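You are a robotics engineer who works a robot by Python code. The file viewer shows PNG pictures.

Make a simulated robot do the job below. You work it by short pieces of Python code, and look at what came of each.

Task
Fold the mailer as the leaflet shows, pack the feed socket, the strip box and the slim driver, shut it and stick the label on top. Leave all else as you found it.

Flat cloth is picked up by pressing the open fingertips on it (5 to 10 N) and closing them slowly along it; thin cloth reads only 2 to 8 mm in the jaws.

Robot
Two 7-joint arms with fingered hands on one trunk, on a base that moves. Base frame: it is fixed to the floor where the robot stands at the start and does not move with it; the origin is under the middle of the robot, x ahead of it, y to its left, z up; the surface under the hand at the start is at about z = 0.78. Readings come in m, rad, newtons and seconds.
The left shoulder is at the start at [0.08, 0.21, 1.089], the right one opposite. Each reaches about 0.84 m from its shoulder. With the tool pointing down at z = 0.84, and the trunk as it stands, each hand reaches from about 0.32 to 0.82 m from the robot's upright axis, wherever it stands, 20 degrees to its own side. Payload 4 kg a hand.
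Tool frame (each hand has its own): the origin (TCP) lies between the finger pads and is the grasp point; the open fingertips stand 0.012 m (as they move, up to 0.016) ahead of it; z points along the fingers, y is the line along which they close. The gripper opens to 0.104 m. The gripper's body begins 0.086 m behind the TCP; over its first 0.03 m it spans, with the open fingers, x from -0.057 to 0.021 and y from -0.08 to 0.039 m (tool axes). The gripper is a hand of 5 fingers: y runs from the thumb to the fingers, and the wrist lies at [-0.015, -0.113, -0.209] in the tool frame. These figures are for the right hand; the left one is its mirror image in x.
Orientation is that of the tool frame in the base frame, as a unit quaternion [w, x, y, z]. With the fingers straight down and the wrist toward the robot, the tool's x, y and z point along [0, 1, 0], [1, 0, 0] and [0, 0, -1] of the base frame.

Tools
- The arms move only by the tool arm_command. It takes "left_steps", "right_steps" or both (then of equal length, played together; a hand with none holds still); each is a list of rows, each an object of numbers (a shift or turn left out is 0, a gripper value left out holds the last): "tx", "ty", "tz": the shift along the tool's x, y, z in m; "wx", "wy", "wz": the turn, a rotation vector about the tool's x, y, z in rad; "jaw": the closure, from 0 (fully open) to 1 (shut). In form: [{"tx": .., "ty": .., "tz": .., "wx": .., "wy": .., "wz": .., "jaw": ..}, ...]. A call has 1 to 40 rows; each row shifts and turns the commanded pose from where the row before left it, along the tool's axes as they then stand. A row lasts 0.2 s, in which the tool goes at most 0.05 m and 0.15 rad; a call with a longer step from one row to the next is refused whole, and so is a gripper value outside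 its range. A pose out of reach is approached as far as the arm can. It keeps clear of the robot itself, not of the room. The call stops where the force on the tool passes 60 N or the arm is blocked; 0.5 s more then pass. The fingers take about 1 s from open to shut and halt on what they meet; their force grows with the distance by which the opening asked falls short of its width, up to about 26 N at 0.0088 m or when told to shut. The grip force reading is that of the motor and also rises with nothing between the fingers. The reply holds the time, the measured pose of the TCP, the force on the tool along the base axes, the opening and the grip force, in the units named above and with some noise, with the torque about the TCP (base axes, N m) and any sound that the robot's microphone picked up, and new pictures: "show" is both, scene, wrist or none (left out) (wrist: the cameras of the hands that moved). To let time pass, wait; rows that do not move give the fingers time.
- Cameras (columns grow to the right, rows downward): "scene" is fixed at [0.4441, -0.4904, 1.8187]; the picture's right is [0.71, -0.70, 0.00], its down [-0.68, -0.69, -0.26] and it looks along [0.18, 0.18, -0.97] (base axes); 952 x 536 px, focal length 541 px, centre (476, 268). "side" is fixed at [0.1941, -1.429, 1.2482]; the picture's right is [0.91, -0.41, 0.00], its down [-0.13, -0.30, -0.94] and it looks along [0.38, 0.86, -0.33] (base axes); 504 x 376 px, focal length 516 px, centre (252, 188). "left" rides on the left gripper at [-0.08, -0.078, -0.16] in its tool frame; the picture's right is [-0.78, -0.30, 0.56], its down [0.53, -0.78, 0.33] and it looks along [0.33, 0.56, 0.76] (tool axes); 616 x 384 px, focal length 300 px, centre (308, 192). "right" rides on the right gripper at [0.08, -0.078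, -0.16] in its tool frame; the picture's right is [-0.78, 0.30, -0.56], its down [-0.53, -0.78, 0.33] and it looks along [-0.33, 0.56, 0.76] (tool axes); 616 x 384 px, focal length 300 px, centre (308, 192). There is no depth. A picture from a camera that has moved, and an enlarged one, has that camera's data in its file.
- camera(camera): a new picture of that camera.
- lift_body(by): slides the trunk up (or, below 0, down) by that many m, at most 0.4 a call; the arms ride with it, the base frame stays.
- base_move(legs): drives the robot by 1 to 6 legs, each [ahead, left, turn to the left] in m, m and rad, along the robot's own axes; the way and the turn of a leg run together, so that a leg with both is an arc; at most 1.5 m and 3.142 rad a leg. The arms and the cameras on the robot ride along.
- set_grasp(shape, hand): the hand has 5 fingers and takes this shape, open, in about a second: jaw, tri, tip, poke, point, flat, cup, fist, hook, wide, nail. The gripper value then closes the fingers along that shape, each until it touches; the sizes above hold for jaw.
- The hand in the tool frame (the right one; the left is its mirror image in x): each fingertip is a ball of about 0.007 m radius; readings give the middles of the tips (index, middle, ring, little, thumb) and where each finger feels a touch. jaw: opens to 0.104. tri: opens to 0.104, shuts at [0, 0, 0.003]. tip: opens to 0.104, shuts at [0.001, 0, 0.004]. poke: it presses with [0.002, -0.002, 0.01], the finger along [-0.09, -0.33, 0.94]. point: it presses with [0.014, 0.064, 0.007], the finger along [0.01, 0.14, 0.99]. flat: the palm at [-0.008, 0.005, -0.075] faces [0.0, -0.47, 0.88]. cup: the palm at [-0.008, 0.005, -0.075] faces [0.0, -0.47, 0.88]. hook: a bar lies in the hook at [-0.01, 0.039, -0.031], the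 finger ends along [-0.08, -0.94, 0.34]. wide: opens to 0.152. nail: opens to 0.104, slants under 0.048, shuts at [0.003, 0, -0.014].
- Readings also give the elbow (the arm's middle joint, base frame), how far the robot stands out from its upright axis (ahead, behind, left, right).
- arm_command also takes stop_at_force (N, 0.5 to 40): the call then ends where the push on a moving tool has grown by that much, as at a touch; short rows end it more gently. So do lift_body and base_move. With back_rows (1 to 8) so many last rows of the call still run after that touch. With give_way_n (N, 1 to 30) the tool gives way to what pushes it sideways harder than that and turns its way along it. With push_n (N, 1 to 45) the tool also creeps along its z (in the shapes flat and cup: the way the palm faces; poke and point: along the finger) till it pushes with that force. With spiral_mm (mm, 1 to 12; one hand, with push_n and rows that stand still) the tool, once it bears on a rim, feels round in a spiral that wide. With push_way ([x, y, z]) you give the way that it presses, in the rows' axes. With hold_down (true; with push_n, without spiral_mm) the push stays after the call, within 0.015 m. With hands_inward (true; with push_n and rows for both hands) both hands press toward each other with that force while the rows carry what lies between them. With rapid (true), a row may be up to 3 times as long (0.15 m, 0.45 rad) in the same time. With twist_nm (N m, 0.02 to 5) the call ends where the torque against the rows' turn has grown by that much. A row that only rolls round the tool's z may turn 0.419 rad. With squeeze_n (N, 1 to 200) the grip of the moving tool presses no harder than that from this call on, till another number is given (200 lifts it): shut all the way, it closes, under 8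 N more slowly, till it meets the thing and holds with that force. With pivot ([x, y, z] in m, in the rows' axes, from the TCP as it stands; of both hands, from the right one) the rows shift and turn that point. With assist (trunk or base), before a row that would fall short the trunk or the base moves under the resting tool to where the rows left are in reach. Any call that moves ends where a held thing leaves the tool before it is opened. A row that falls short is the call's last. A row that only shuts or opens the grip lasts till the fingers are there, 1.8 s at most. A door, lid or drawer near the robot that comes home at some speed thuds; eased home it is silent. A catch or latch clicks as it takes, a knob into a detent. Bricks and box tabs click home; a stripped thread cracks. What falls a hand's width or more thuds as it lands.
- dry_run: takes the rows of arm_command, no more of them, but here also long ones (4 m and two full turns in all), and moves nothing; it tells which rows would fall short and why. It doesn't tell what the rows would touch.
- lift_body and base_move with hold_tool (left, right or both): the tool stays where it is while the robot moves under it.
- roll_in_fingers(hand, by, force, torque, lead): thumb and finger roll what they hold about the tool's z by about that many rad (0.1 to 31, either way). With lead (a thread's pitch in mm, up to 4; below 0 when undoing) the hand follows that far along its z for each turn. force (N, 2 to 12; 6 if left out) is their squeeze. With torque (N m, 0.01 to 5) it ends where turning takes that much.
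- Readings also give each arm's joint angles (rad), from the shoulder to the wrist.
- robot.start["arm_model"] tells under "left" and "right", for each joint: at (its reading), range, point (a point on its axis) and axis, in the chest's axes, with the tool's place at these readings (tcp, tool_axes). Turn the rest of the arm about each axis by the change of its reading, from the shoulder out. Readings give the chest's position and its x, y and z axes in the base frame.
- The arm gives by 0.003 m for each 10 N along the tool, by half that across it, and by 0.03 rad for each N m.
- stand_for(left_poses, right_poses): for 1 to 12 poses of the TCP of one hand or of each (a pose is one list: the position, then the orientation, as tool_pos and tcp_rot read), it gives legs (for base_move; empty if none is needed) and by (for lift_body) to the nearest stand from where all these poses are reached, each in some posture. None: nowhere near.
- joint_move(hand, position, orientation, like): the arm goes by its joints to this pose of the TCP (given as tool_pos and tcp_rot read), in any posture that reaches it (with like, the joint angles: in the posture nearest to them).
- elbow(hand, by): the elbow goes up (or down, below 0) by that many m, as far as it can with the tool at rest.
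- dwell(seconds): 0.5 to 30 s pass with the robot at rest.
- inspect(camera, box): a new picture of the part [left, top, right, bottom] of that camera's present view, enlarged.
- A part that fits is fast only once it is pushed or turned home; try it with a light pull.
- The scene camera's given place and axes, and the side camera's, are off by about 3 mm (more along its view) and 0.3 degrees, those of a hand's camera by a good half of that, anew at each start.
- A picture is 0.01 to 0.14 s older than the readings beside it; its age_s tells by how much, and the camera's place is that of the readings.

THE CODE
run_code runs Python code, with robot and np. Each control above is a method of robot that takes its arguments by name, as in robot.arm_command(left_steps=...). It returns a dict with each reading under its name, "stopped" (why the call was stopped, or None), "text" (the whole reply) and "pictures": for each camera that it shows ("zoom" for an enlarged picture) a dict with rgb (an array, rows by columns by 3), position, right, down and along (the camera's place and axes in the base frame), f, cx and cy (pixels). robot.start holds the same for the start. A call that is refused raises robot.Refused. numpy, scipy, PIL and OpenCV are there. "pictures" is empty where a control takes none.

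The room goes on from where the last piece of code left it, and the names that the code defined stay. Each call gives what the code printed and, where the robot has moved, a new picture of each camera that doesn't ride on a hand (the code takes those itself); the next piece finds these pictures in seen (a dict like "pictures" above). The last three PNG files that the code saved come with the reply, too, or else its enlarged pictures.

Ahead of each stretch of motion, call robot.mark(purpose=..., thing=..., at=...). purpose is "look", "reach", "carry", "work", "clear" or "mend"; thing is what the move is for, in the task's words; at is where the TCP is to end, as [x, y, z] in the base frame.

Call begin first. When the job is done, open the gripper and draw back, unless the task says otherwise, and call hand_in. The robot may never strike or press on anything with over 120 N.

Request:
begin()

```text
The code runs in /workdir/runs/start0.
clock: 0.0
left_tool_pos: [0.507, 0.1585, 0.9138]
left_tcp_rot: [0.0, 0.707, 0.707, -0.001]
left_wrist_force: [0.3, -1.1, -0.6]
left_wrist_torque: [-0.04, 0.01, -0.04]
left_gripper_width: 0.1038
left_gripper_force: 0.1
left_shape: jaw
left_fingertips: [[-0.0061, 0.0577, 0.0031], [0.011, 0.0591, 0.0047], [0.028, 0.0599, -0.0001], [0.0436, 0.0574, -0.0183], [-0.0007, -0.0595, 0.0023]]
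left_joint angles: [-0.086, 0.731, -0.037, 1.906, -0.052, -1.993, 0.082]
left_elbow: [0.2641, 0.1959, 0.8534]
right_tool_pos: [0.4868, -0.1853, 0.9035]
right_tcp_rot: [-0.001, 0.708, 0.706, -0.001]
right_wrist_force: [-0.1, 0.6, -0.4]
right_wrist_torque: [0.01, -0.01, 0.04]
right_gripper_width: 0.1035
right_gripper_force: 0.0
right_shape: jaw
right_fingertips: [[0.0062, 0.0576, 0.0032], [-0.0113, 0.0594, 0.0037], [-0.0282, 0.0584, -0.0001], [-0.0429, 0.0565, -0.0195], [0.0002, -0.0586, 0.0024]]
right_joint angles: [-0.031, 0.654, 0.002, 2.002, -0.021, -2.009, 0.016]
right_elbow: [0.2459, -0.2065, 0.84]
trunk travel left (down, up): [-0.464, 0.376]
robot x, y, heading: [0.0007, 0.0009, -0.003]
stands out: [0.583, 0.27, 0.28, 0.277]
chest position: [0.0041, -0.0006, 1.0889]
chest axes: [[1.0, 0.0, -0.0026], [0.0, 1.0, 0.0001], [0.0026, -0.0001, 1.0]]
at 0 s; pictures: scene, side
```

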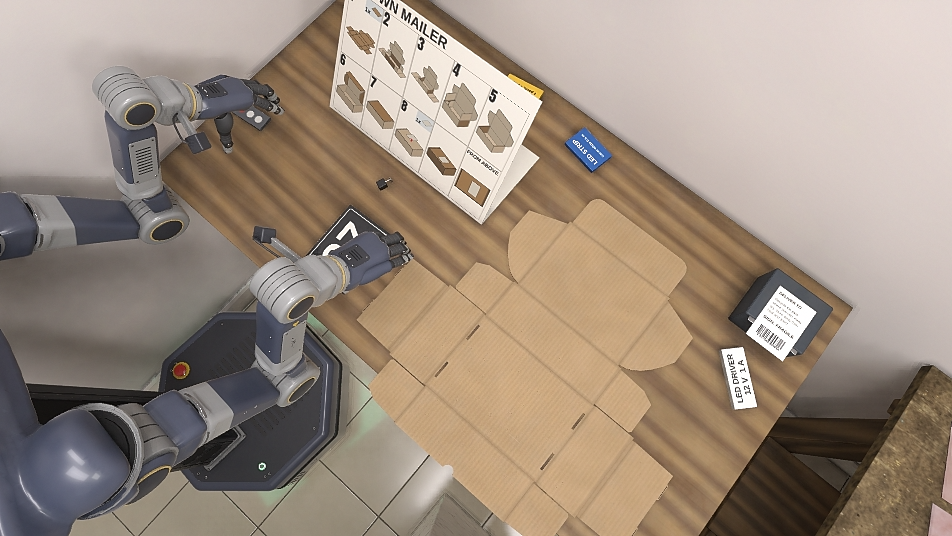

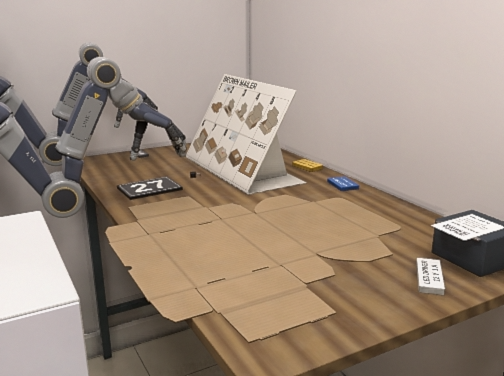

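```python
from PIL import Image
import json
print(robot.start.keys())
print(robot.start["arm_model"])
def sv(p,name):
    Image.fromarray(np.asarray(p['rgb']).astype(np.uint8)).save(name)
r=robot.inspect(camera="scene",box=[320,0,560,230]); sv(r['pictures']['zoom'],'z1.png'); print(r['text']); print({k:v for k,v in r['pictures']['zoom'].items() if k!='rgb'}, r['pictures']['zoom']['rgb'].shape)
r=robot.inspect(camera="side",box=[180,65,310,205]); sv(r['pictures']['zoom'],'z2.png')
r=robot.camera(camera="right"); sv(r['pictures']['right'],'z3.png')
```

```text
dict_keys(['stopped', 'text', 'clock', 'left_tool_pos', 'left_tcp_rot', 'left_wrist_force', 'left_wrist_torque', 'left_gripper_width', 'left_gripper_force', 'left_shape', 'left_fingertips', 'left_joint angles', 'left_elbow', 'right_tool_pos', 'right_tcp_rot', 'right_wrist_force', 'right_wrist_torque', 'right_gripper_width', 'right_gripper_force', 'right_shape', 'right_fingertips', 'right_joint angles', 'right_elbow', 'trunk travel left (down, up)', 'robot x, y, heading', 'stands out', 'chest position', 'chest axes', 'pictures', 'arm_model'])
{'left': {'at': [-0.08482, 0.73164, -0.03595, 1.90538, -0.05253, -1.99247, 0.08203], 'range': [[-1.8675, 1.8675], [-1.15192, 2.16421], [-2.56563, 2.56563], [0.03491, 2.56563], [-2.86234, 2.86234], [-2.00713, 2.00713], [-3.00197, 3.00197]], 'point': [[0.077, 0.2101, 0.0703], [0.0771, 0.2101, 0.0003], [0.1372, 0.205, -0.0665], [0.2627, 0.1951, -0.2358], [0.291, 0.1896, -0.1421], [0.3881, 0.1744, 0.0367], [0.4305, 0.1744, -0.019]], 'axis': [[-0.0026, 0.0001, 1.0], [-0.0847, -0.9964, -0.0002], [-0.6676, 0.0566, 0.7423], [-0.1112, -0.9935, -0.0242], [-0.4761, 0.0746, -0.8762], [-0.0652, -0.9966, -0.0494], [-0.6052, 0.0001, 0.7961]], 'slides': [False, False, False, False, False, False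, False], 'tcp': [0.5025, 0.1594, -0.1721], 'tool_axes': [[0.0, 1.0, -0.0001], [1.0, 0.0, 0.0042], [0.0042, -0.0001, -1.0]]}, 'right': {'at': [-0.03211, 0.6538, 0.00105, 2.00189, -0.02129, -2.00852, 0.01553], 'range': [[-1.8675, 1.8675], [-1.15192, 2.16421], [-2.56563, 2.56563], [0.03491, 2.56563], [-2.86234, 2.86234], [-2.00713, 2.00713], [-3.00197, 3.00197]], 'point': [[0.077, -0.2099, 0.0703], [0.0771, -0.2099, 0.0003], [0.132, -0.2082, -0.071], [0.2443, -0.2046, -0.2495], [0.2712, -0.2038, -0.1552], [0.3659, -0.2009, 0.0254], [0.4083, -0.2009, -0.0303]], 'axis': [[0.0026, -0.0001, -1.0], [0.0321, -0.9995, 0.0002], [0.61, 0.0195, -0.7922], [0.0313, -0.9995, -0.0005], [0.4644, 0.0141, 0.8855], [0.0125, -0.9999, 0.0094], [0.6052, 0.0, -0.7961]], 'slides': [False, False, False, False, False, False, False], 'tcp': [0.4803, -0.1859, -0.1833], 'tool_axes': [[-0.0001, 1.0, 0.0], [1.0, 0.0001, 0.0043], [0.0043, 0.0, -1.0]]}}
2.33 times; it has an f, cx and cy of its own
{'position': array([ 0.4441, -0.4904,  1.8187]), 'right': array([ 0.7107, -0.7035,  0.    ]), 'down': array([-0.6801, -0.6871, -0.2558]), 'along': array([ 0.18  ,  0.1818, -0.9667]), 'f': 1261.3, 'cx': 559.9, 'cy': 624.6, 'age_s': 0.092} (536, 952, 3)
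at 0 s; pictures: z1.png, z2.png, z3.png
```

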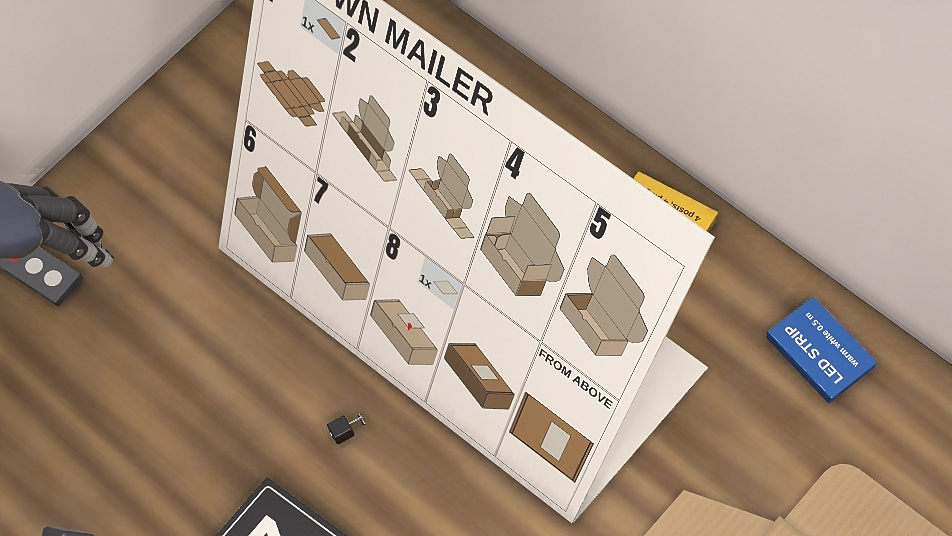

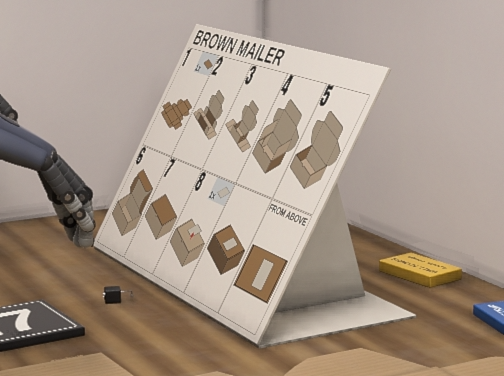

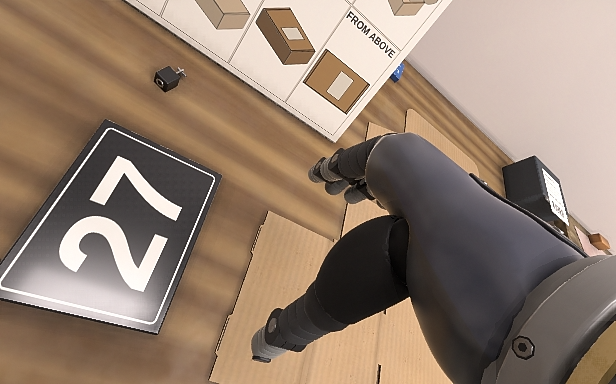

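```python
import cv2
def zoom(cam,box):
    return robot.inspect(camera=cam,box=list(box))['pictures']['zoom']
def ray(p,u,v):
    d=p['along']+p['right']*(u-p['cx'])/p['f']+p['down']*(v-p['cy'])/p['f']
    return d/np.linalg.norm(d)
def hit(p,u,v,z):
    d=ray(p,u,v); t=(z-p['position'][2])/d[2]
    return p['position']+t*d
def proj(p,P):
    P=np.asarray(P,float)-p['position']
    a=P@p['along']
    return np.stack([p['cx']+p['f']*(P@p['right'])/a, p['cy']+p['f']*(P@p['down'])/a],-1)
def tri(obs):
    A=np.zeros((3,3));b=np.zeros(3)
    for p,u,v in obs:
        d=ray(p,u,v);M=np.eye(3)-np.outer(d,d);A+=M;b+=M@p['position']
    X=np.linalg.solve(A,b)
    return X,[np.round(proj(p,X)-[u,v],1) for p,u,v in obs]
S0=robot.start['pictures']['scene'];D0=robot.start['pictures']['side']
z1=zoom("scene",[320,0,560,230]); z2=zoom("side",[180,65,310,205])
for a,b in [((573,521),(259,345)),((714,237),(391,67)),((220,247),(94,247))]:
    print(tri([(z1,*a),(z2,*b)]))
sv(zoom("scene",[335,10,455,95]),'z1.png')
sv(zoom("scene",[405,55,535,160]),'z2.png')
sv(zoom("scene",[330,65,470,180]),'z3.png')
```

```text
(array([ 0.71107922, -0.23760334,  0.78278282]), [array([ 0.6, -0.4]), array([-0.5,  0.1])])
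(array([ 0.85886263, -0.22373253,  1.04640878]), [array([ 1.3, -0.7]), array([-0.9,  0.3])])
(array([0.66916866, 0.18199704, 0.7810848 ]), [array([ 1.2, -0.7]), array([-0.9,  0.1])])
at 0 s; pictures: z1.png, z2.png, z3.png
```

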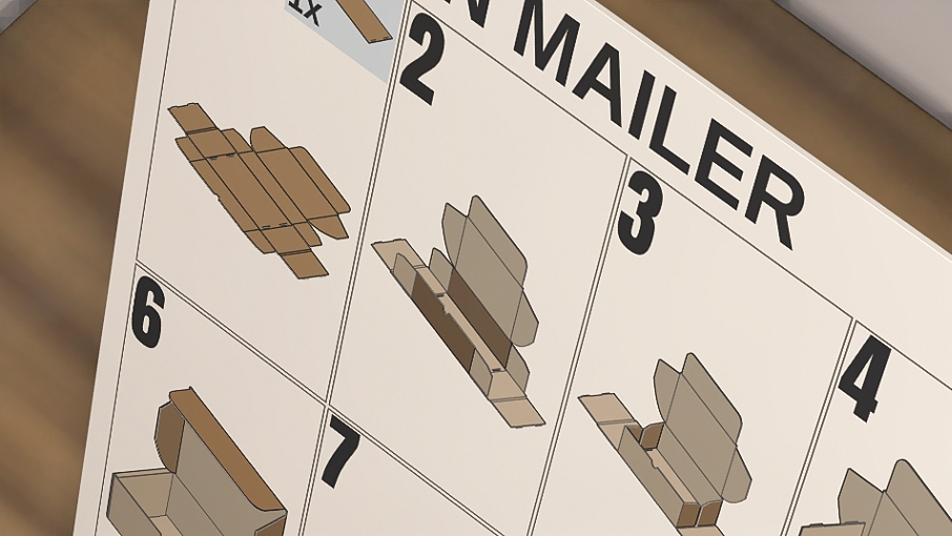

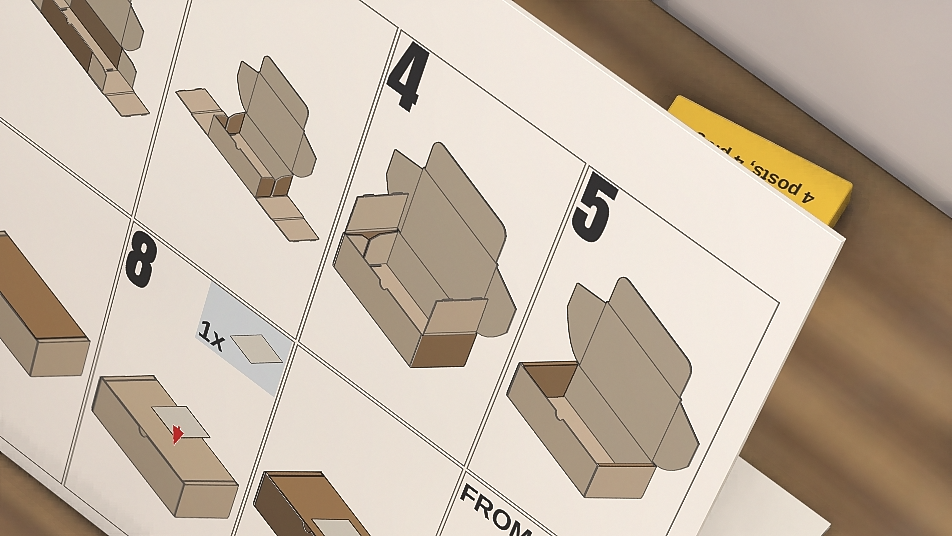

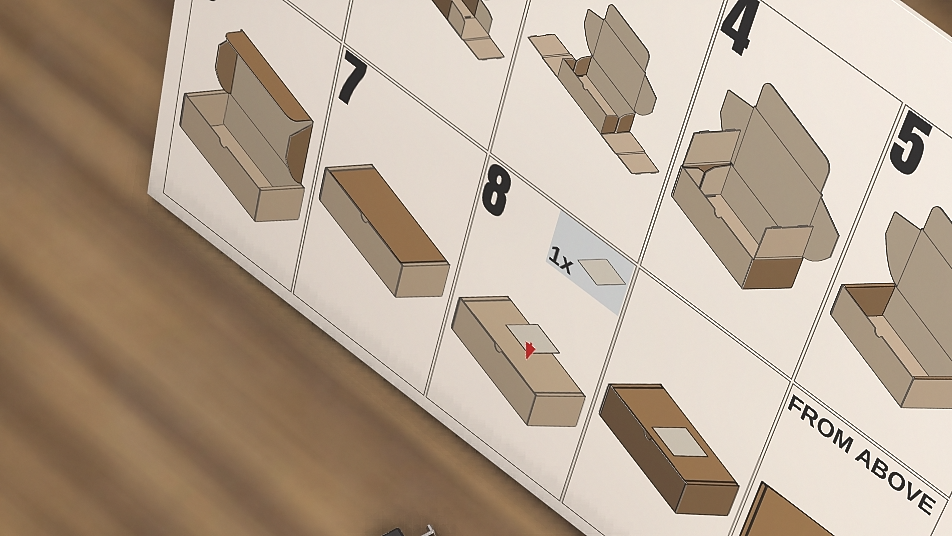

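```python
def mosaic(cam,O,U,V,w,h,res,tile=(150,84)):
    # plane O + a*U + b*V, a in 0..w (cols), b in 0..h (rows)
    a,b=np.meshgrid(np.arange(int(w/res))*res,np.arange(int(h/res))*res)
    P=np.asarray(O)[None,None]+a[...,None]*np.asarray(U)+b[...,None]*np.asarray(V)
    base=robot.camera(camera=cam)['pictures'][cam]
    uv=proj(base,P); H,W=base['rgb'].shape[:2]
    out=np.zeros(P.shape[:2]+(3,),np.uint8)
    x0=max(0,uv[...,0].min());x1=min(W,uv[...,0].max());y0=max(0,uv[...,1].min());y1=min(H,uv[...,1].max())
    for yy in np.arange(y0,y1,tile[1]-4):
        for xx in np.arange(x0,x1,tile[0]-4):
            bx=[int(min(xx,W-tile[0])),int(min(yy,H-tile[1]))];bx+= [bx[0]+tile[0],bx[1]+tile[1]]
            m=(uv[...,0]>=bx[0]+1)&(uv[...,0]<bx[2]-1)&(uv[...,1]>=bx[1]+1)&(uv[...,1]<bx[3]-1)
            if not m.any(): continue
            z=zoom(cam,bx); q=proj(z,P).astype(np.float32)
            im=cv2.remap(np.asarray(z['rgb']).astype(np.uint8),q[...,0]-0.5,q[...,1]-0.5,cv2.INTER_LINEAR)
            out[m]=im[m]
    return out
BR=np.array([0.7111,-0.2376,0.7828]);TR=np.array([0.8589,-0.2237,1.0464]);BL=np.array([0.6692,0.182,0.7811])
U=(BR-BL);w=np.linalg.norm(U);U/=w;V=BR-TR;h=np.linalg.norm(V);V/=h
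im=mosaic("scene",BL+TR-BR,U,V,w,h,0.00025)
Image.fromarray(im).save('z1.png')
im=mosaic("scene",[1.15,0.3,0.782],[0,-1,0],[-1,0,0],1.4,0.9,0.0008,tile=(300,168))
Image.fromarray(im).save('z2.png')
```

```text
at 0 s; pictures: z1.png, z2.png
```

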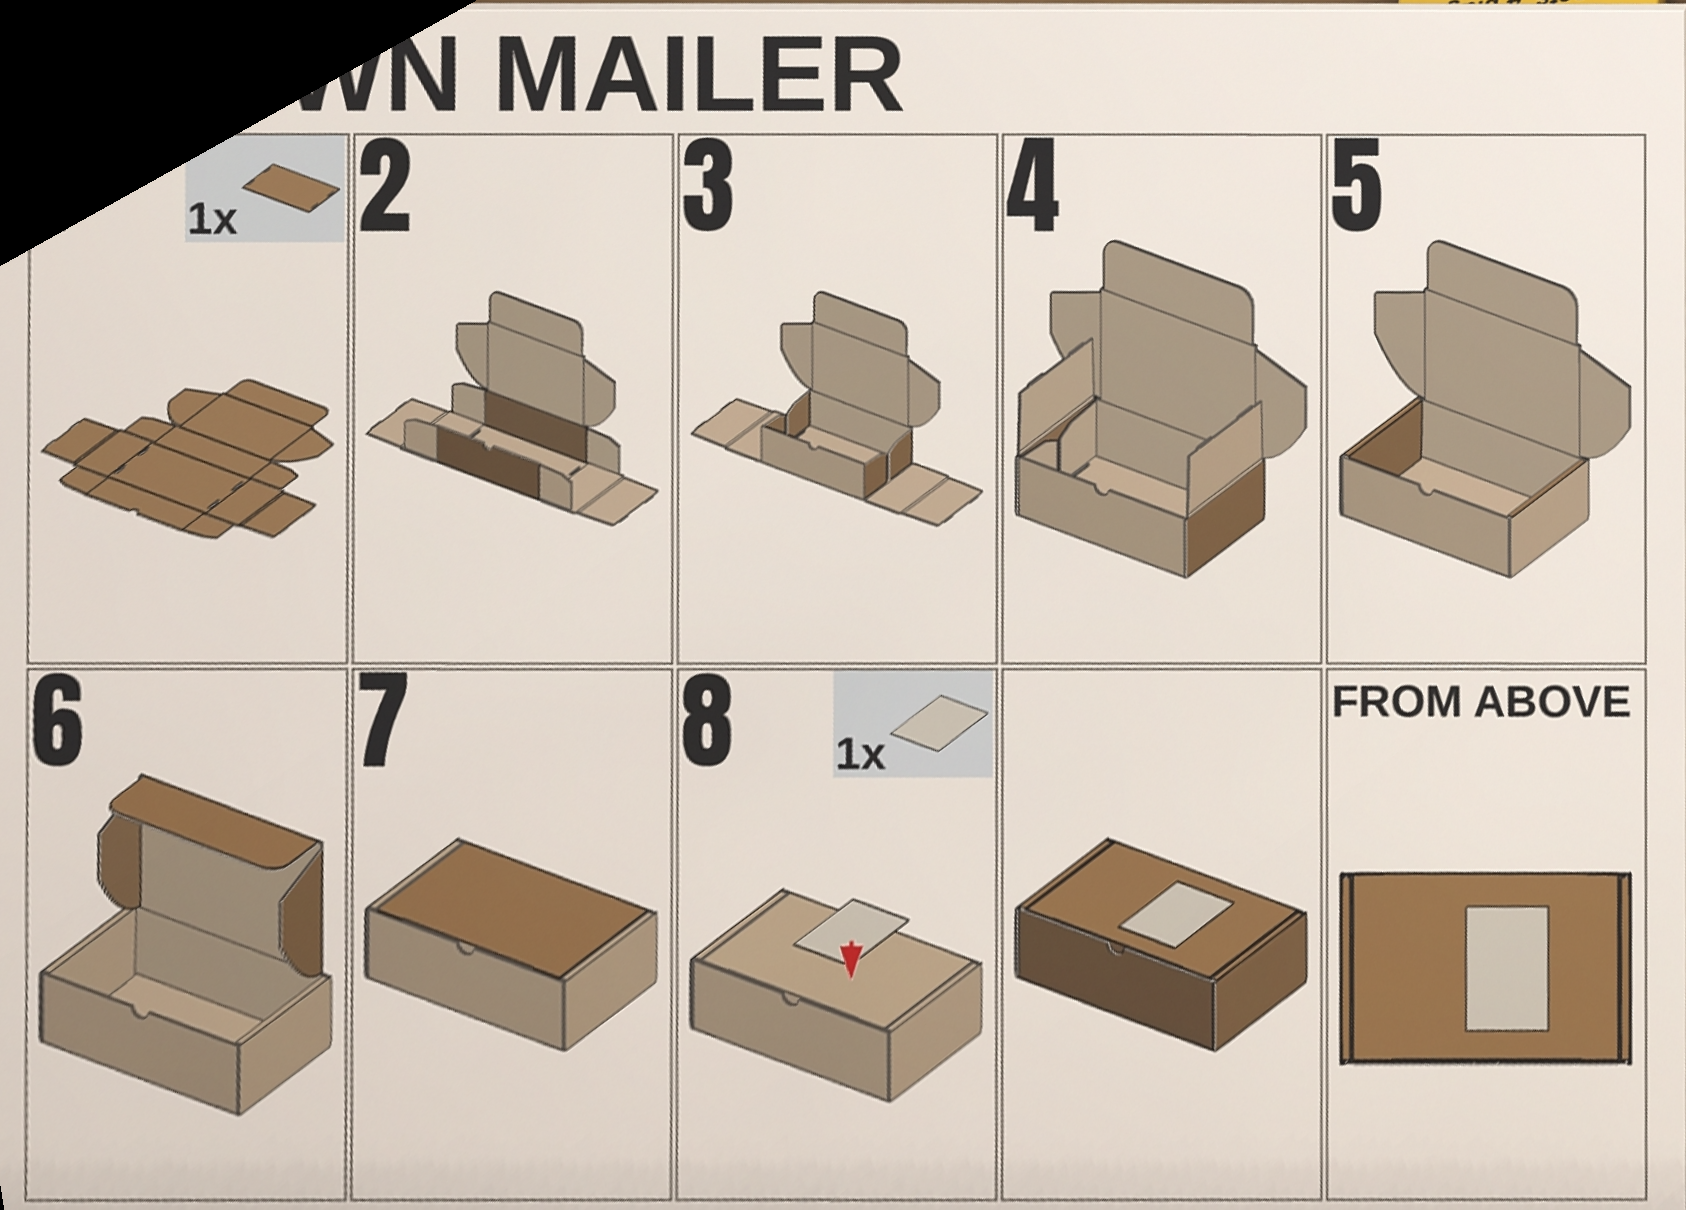

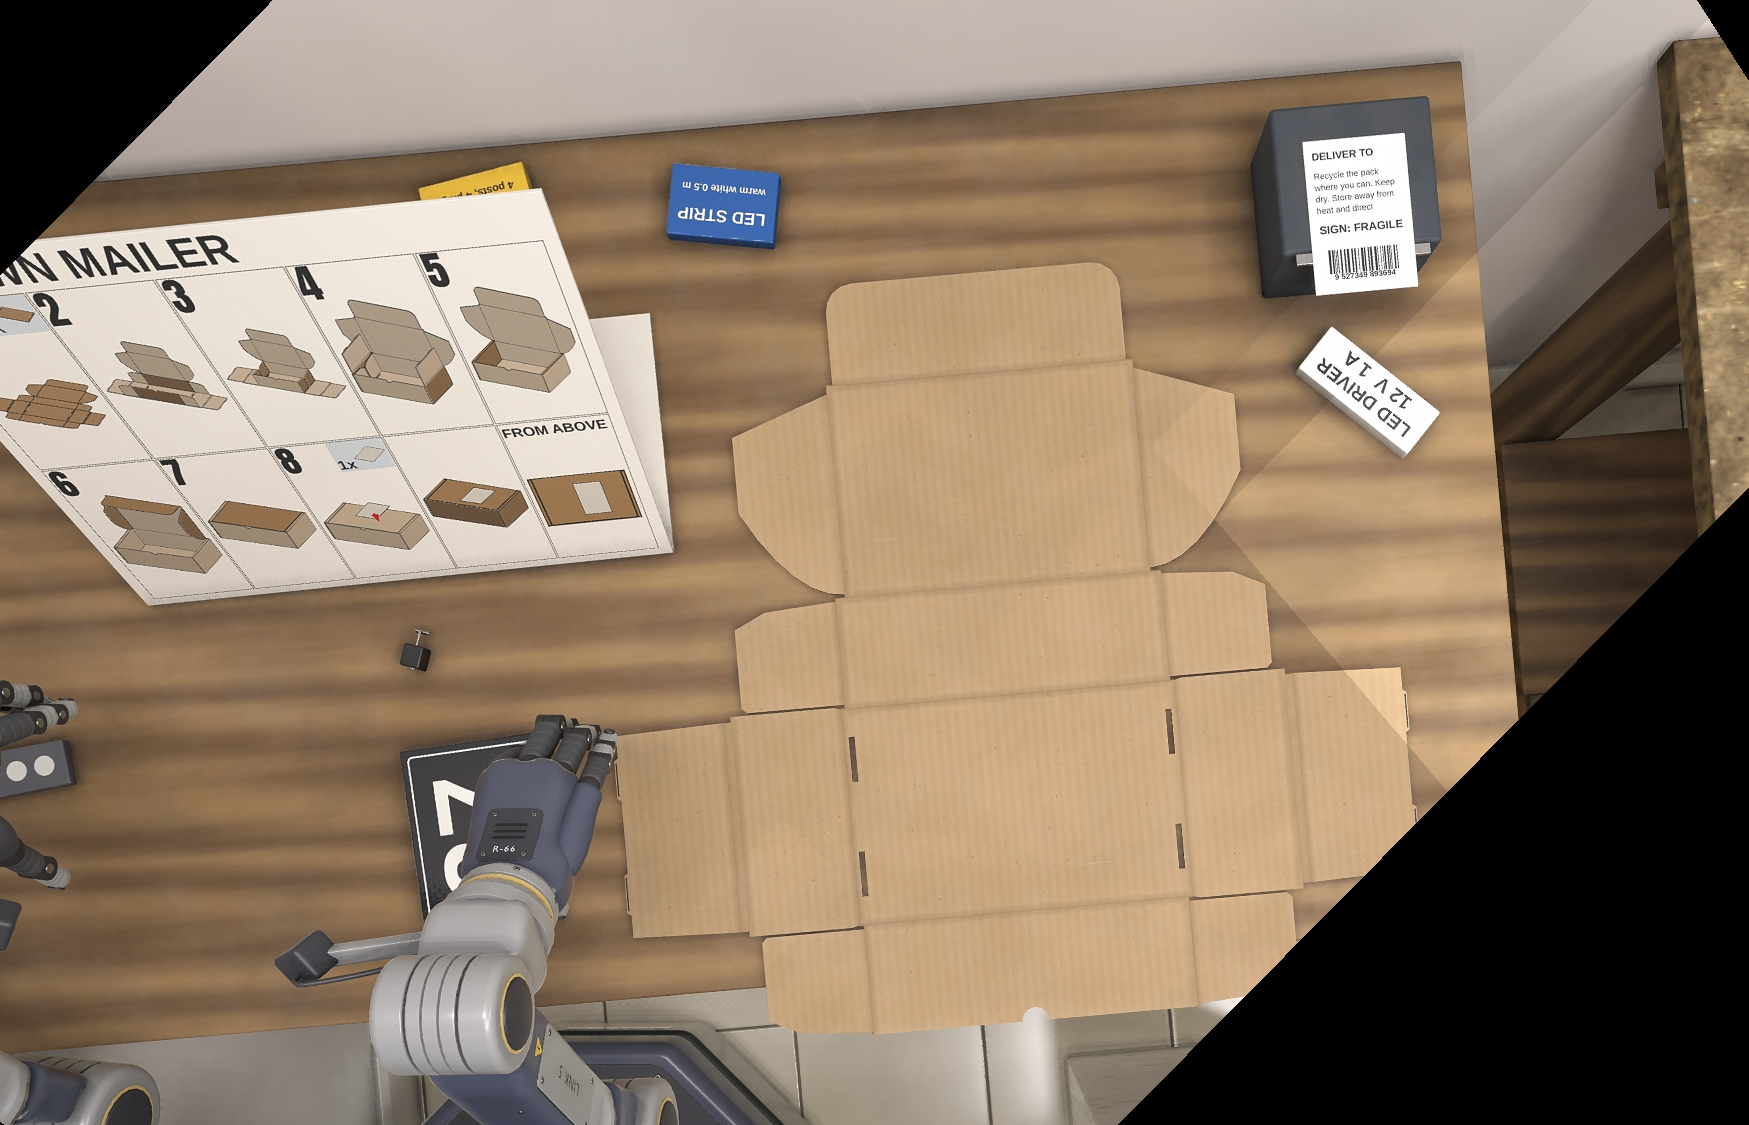

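```python
r=robot.camera(camera="left"); sv(r['pictures']['left'],'z1.png')
a=zoom("right",[130,45,230,107]); b=zoom("scene",[360,168,410,198]); c=zoom("side",[170,155,215,190])
def cat(ps,name,h=None,vert=False):
    ims=[np.asarray(p['rgb'] if isinstance(p,dict) else p).astype(np.uint8) for p in ps]
    if vert:
        W=max(i.shape[1] for i in ims)
        ims=[np.pad(i,((0,0),(0,W-i.shape[1]),(0,0))) for i in ims]
        Image.fromarray(np.vstack(ims)).save(name)
    else:
        H=max(i.shape[0] for i in ims)
        ims=[np.pad(i,((0,H-i.shape[0]),(0,0),(0,0))) for i in ims]
        Image.fromarray(np.hstack(ims)).save(name)
cat([a,b,c],'z2.png')
d=zoom("side",[400,190,504,300]); e=zoom("scene",[700,255,860,420]); f=zoom("side",[280,145,370,200])
cat([d,e,f],'z3.png')
```

```text
at 0 s; pictures: z1.png, z3.png
```

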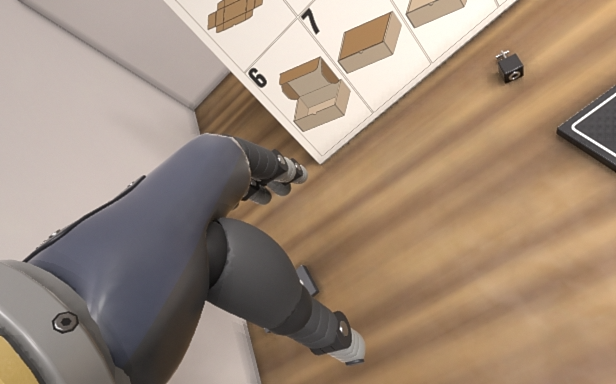

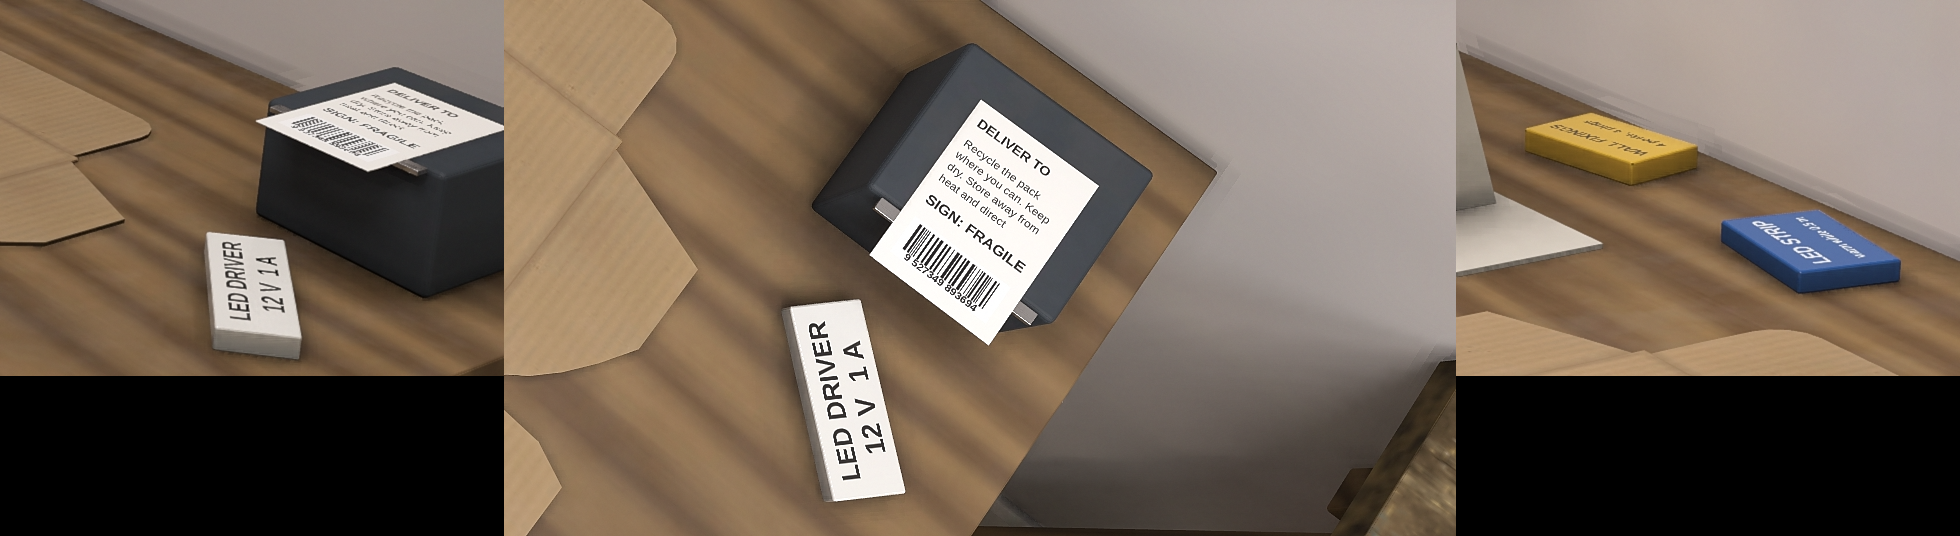

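View /workdir/runs/start0/z2.png

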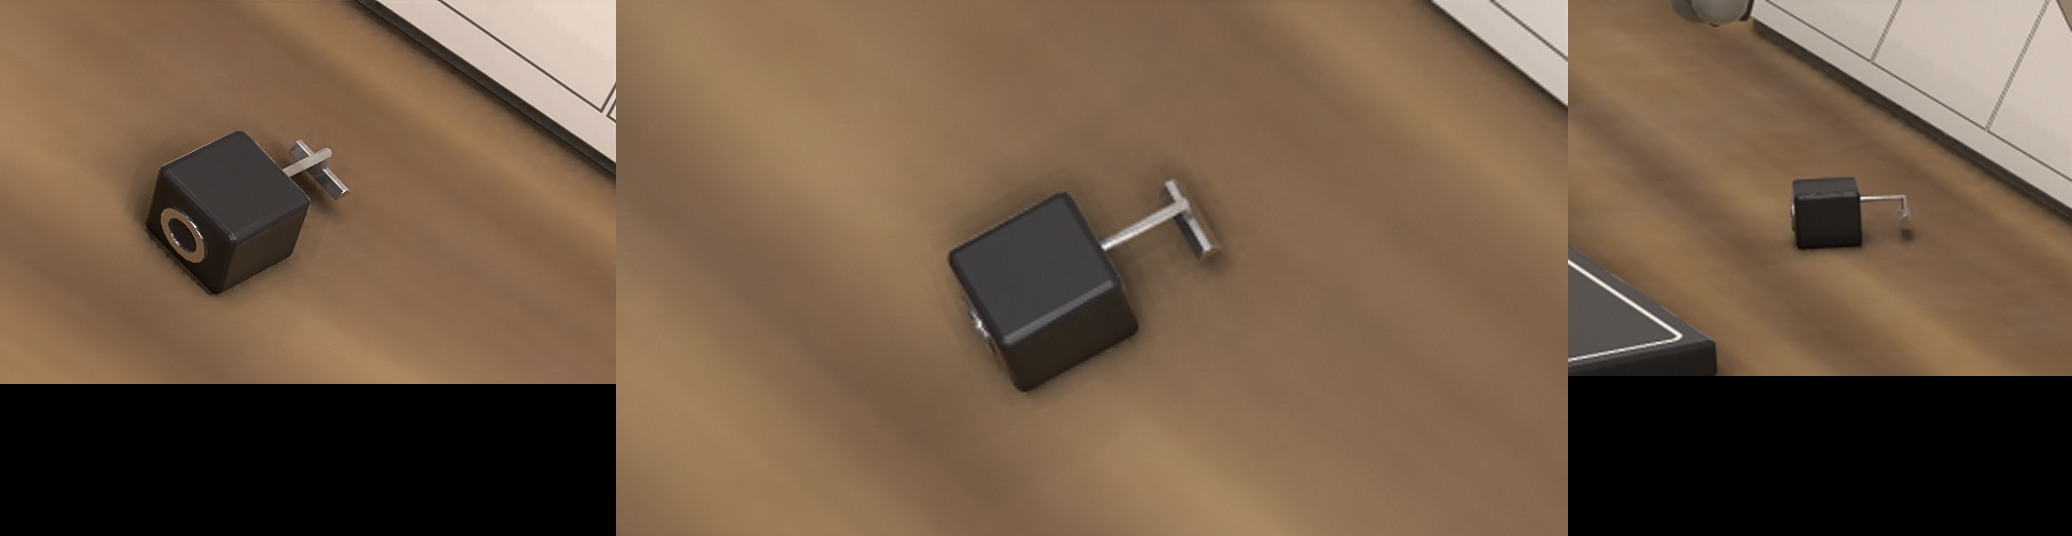

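```python
a=zoom("side",[90,180,260,340]); b=zoom("side",[200,240,350,352]); c=zoom("side",[240,180,410,300])
cat([a,b,c],'y1.png')
im=mosaic("scene",[0.97,-0.17,0.783],[0,-1,0],[-1,0,0],0.68,0.68,0.0004,tile=(160,90))
Image.fromarray(im).save('y2.png')
a=zoom("scene",[200,80,300,150]); b=zoom("left",[270,250,340,310]); 
cat([a,b],'y3.png')
```

```text
at 0 s; pictures: y1.png, y2.png, y3.png
```

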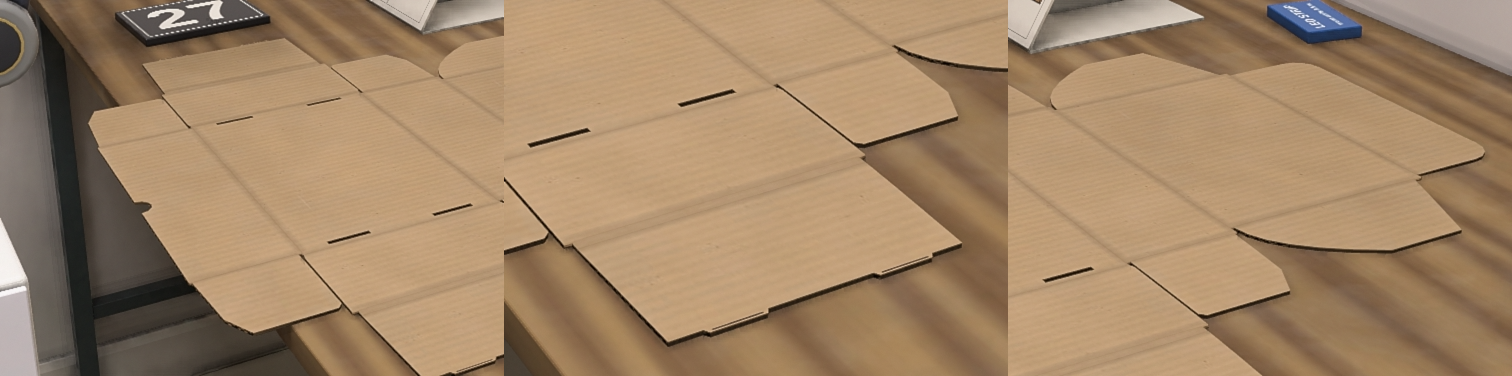

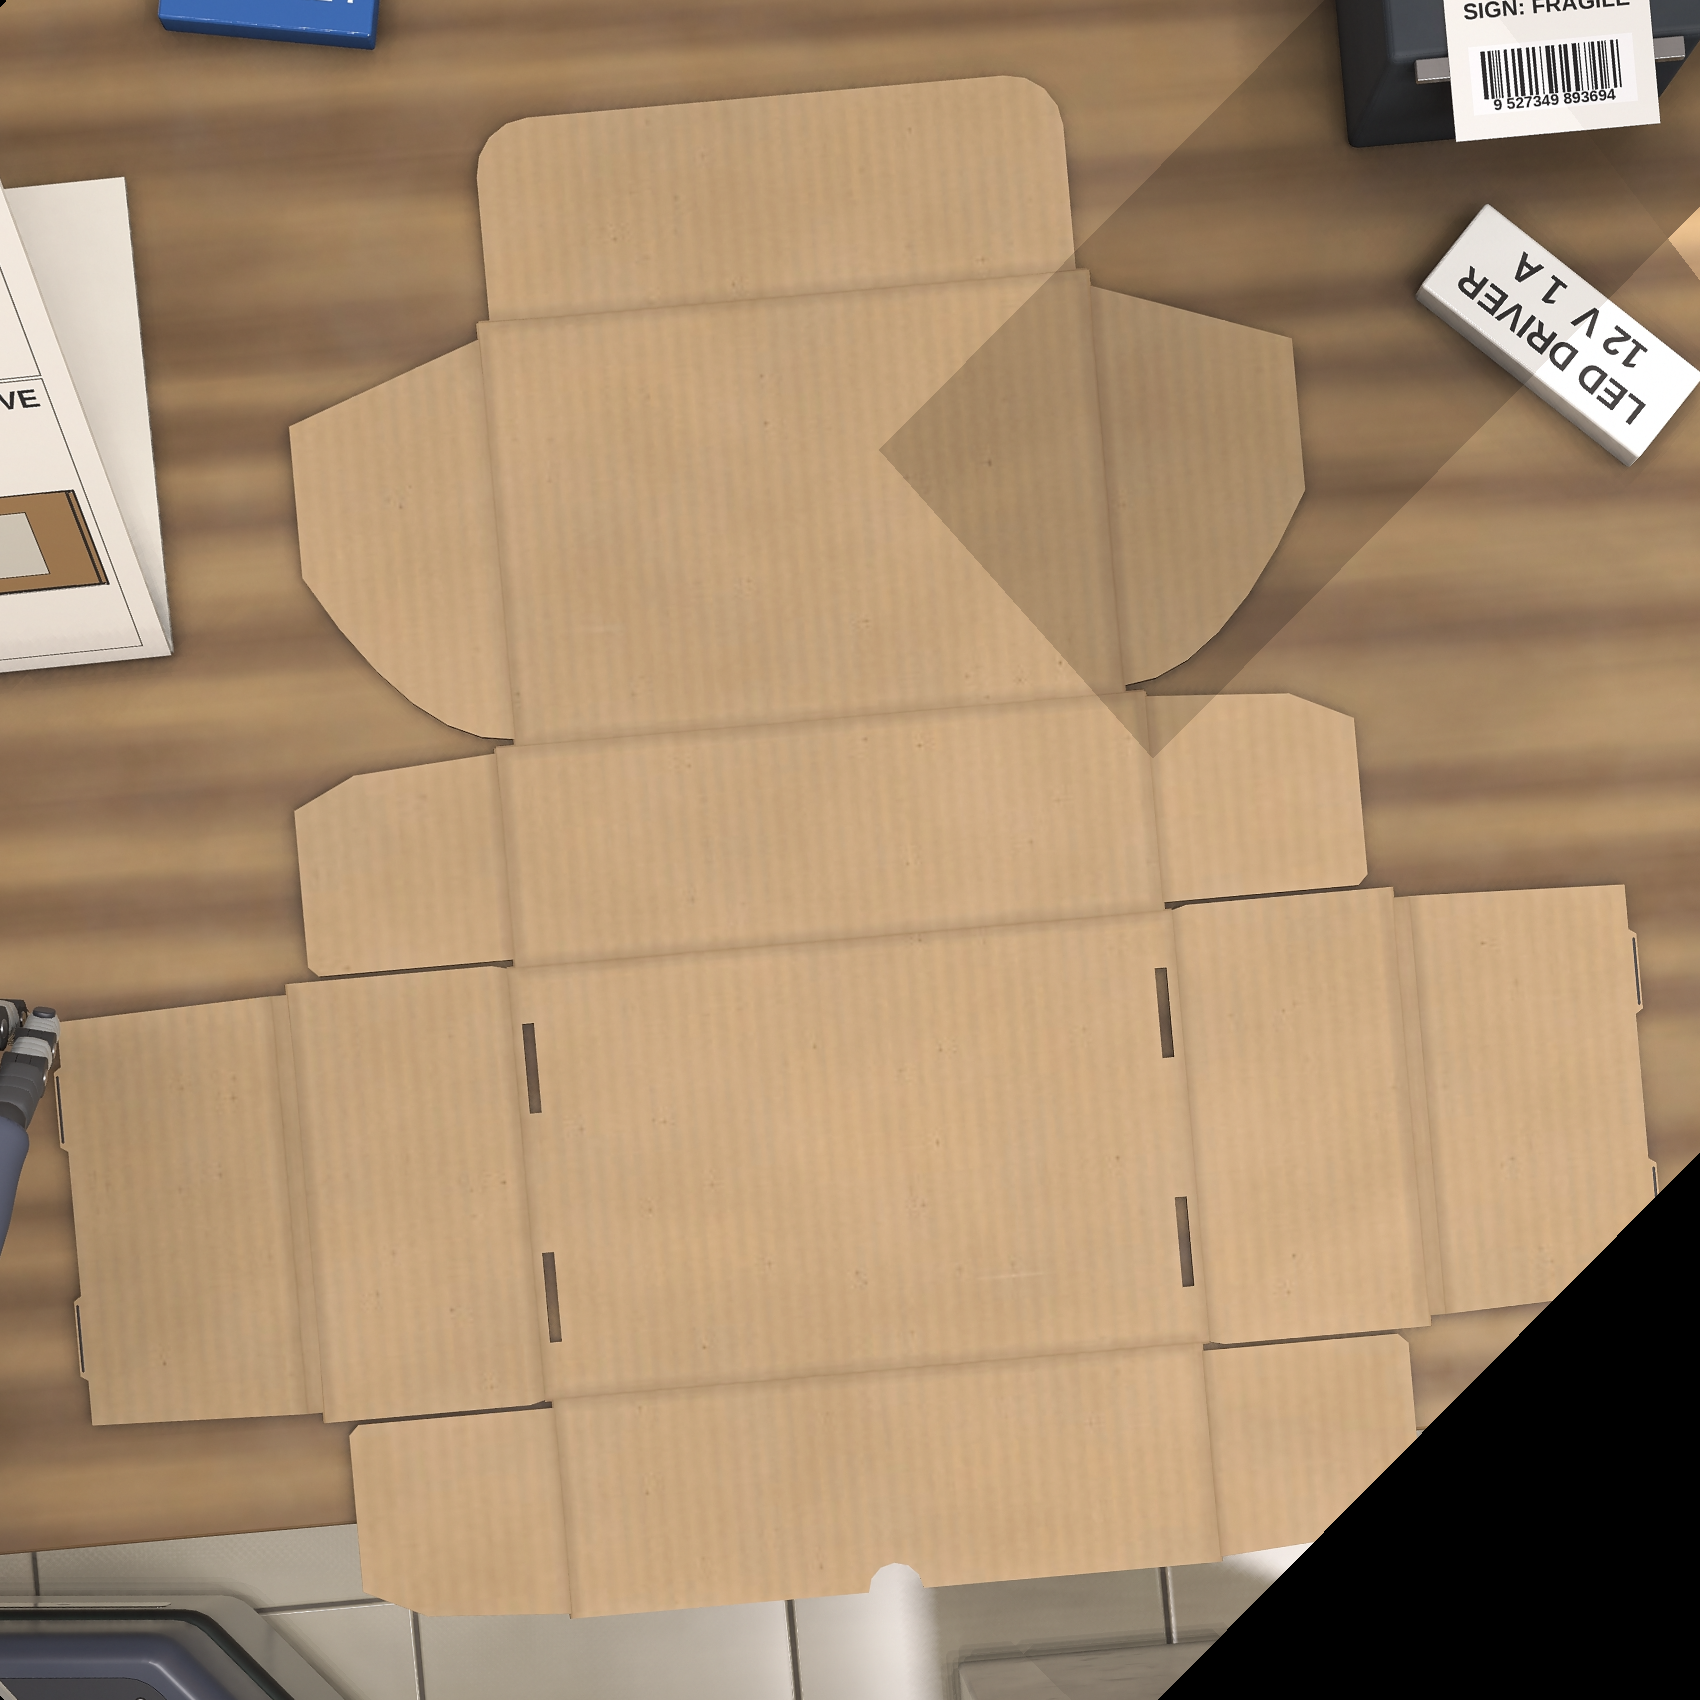

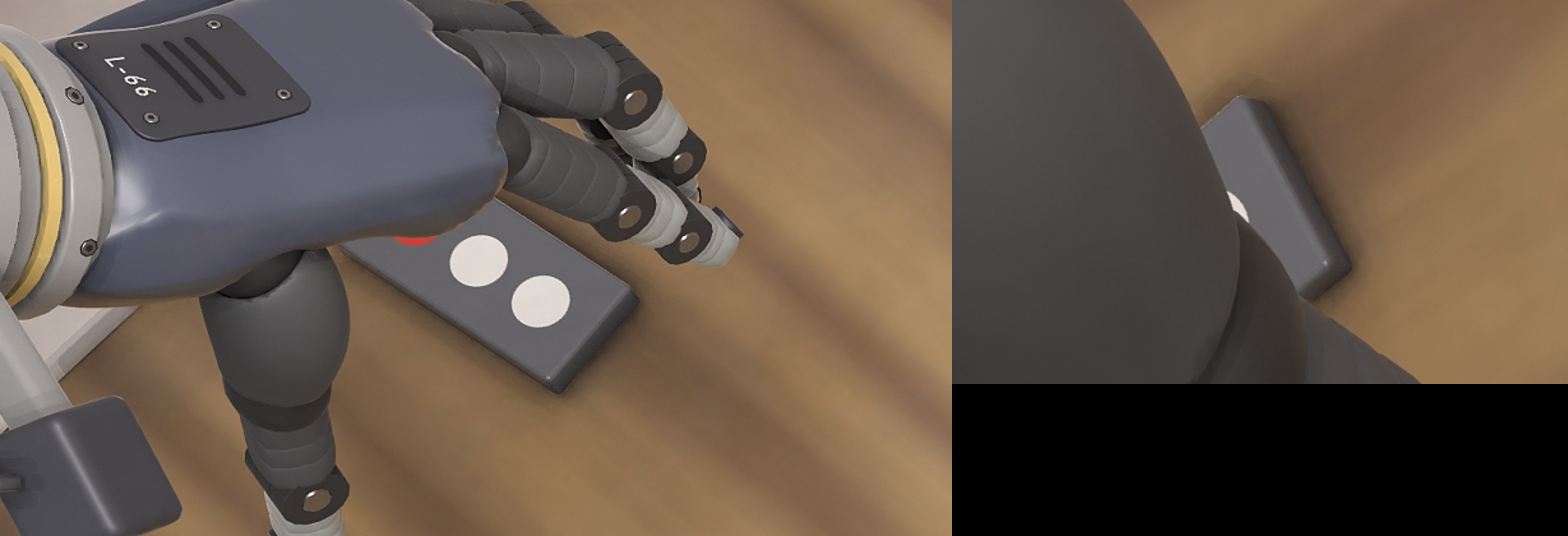

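```python
a=zoom("right",[190,200,300,384]); b=zoom("right",[235,200,335,262]); c=zoom("right",[340,100,480,190])
cat([a,b,c],'y1.png')
a=zoom("side",[235,305,315,350]); b=zoom("side",[290,250,350,325]); c=zoom("side",[350,210,410,270])
cat([a,b,c],'y2.png')
a=zoom("side",[100,190,180,250]); b=zoom("side",[150,285,240,352]); c=zoom("side",[230,180,310,240])
cat([a,b,c],'y3.png')
```

```text
at 0 s; pictures: y1.png, y2.png, y3.png
```

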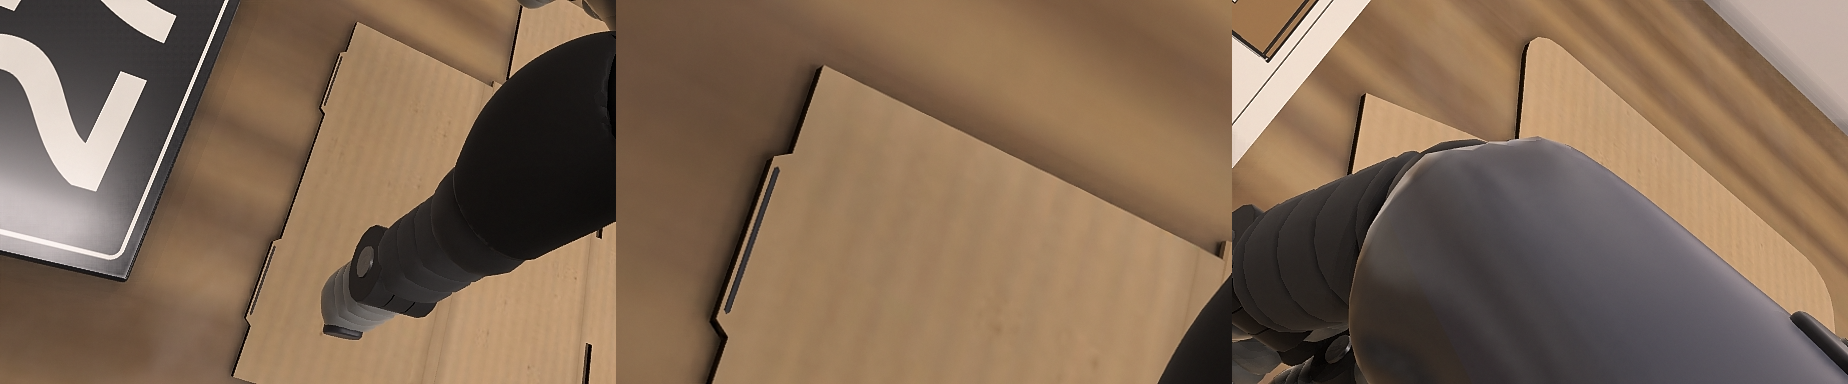

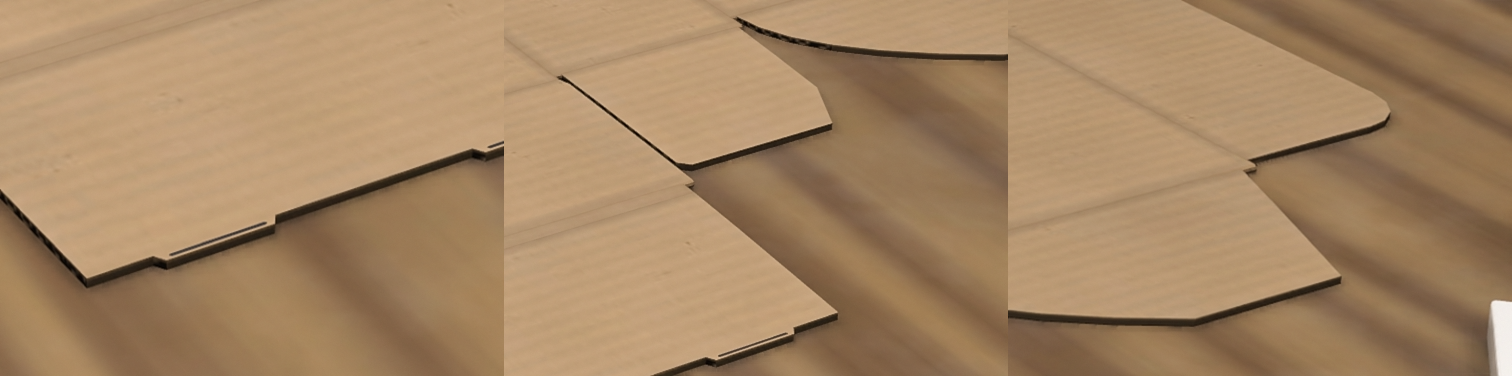

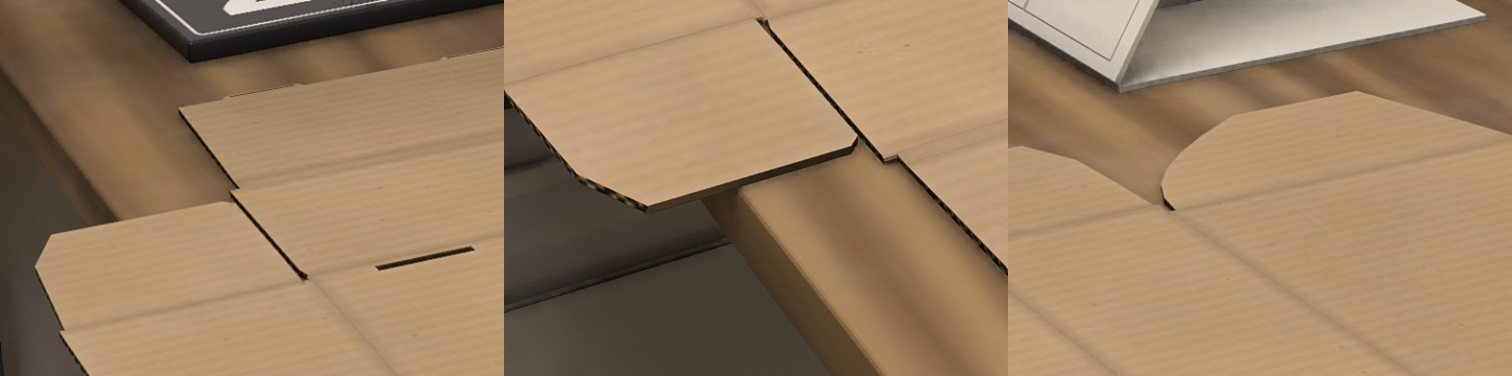

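```python
imS=mosaic("scene",[0.97,-0.17,0.783],[0,-1,0],[-1,0,0],0.72,0.68,0.0004,tile=(160,90))
imD=mosaic("side",[0.97,-0.17,0.783],[0,-1,0],[-1,0,0],0.72,0.68,0.0004,tile=(84,62))
Image.fromarray(imD).save('y1.png')
g=cv2.GaussianBlur(imS,(0,0),1.2)
e=cv2.Canny(g,25,60)
o=imD.copy(); o[e>0]=[255,0,0]
Image.fromarray(o).save('y2.png')
```

```text
at 0 s; pictures: y1.png, y2.png
```

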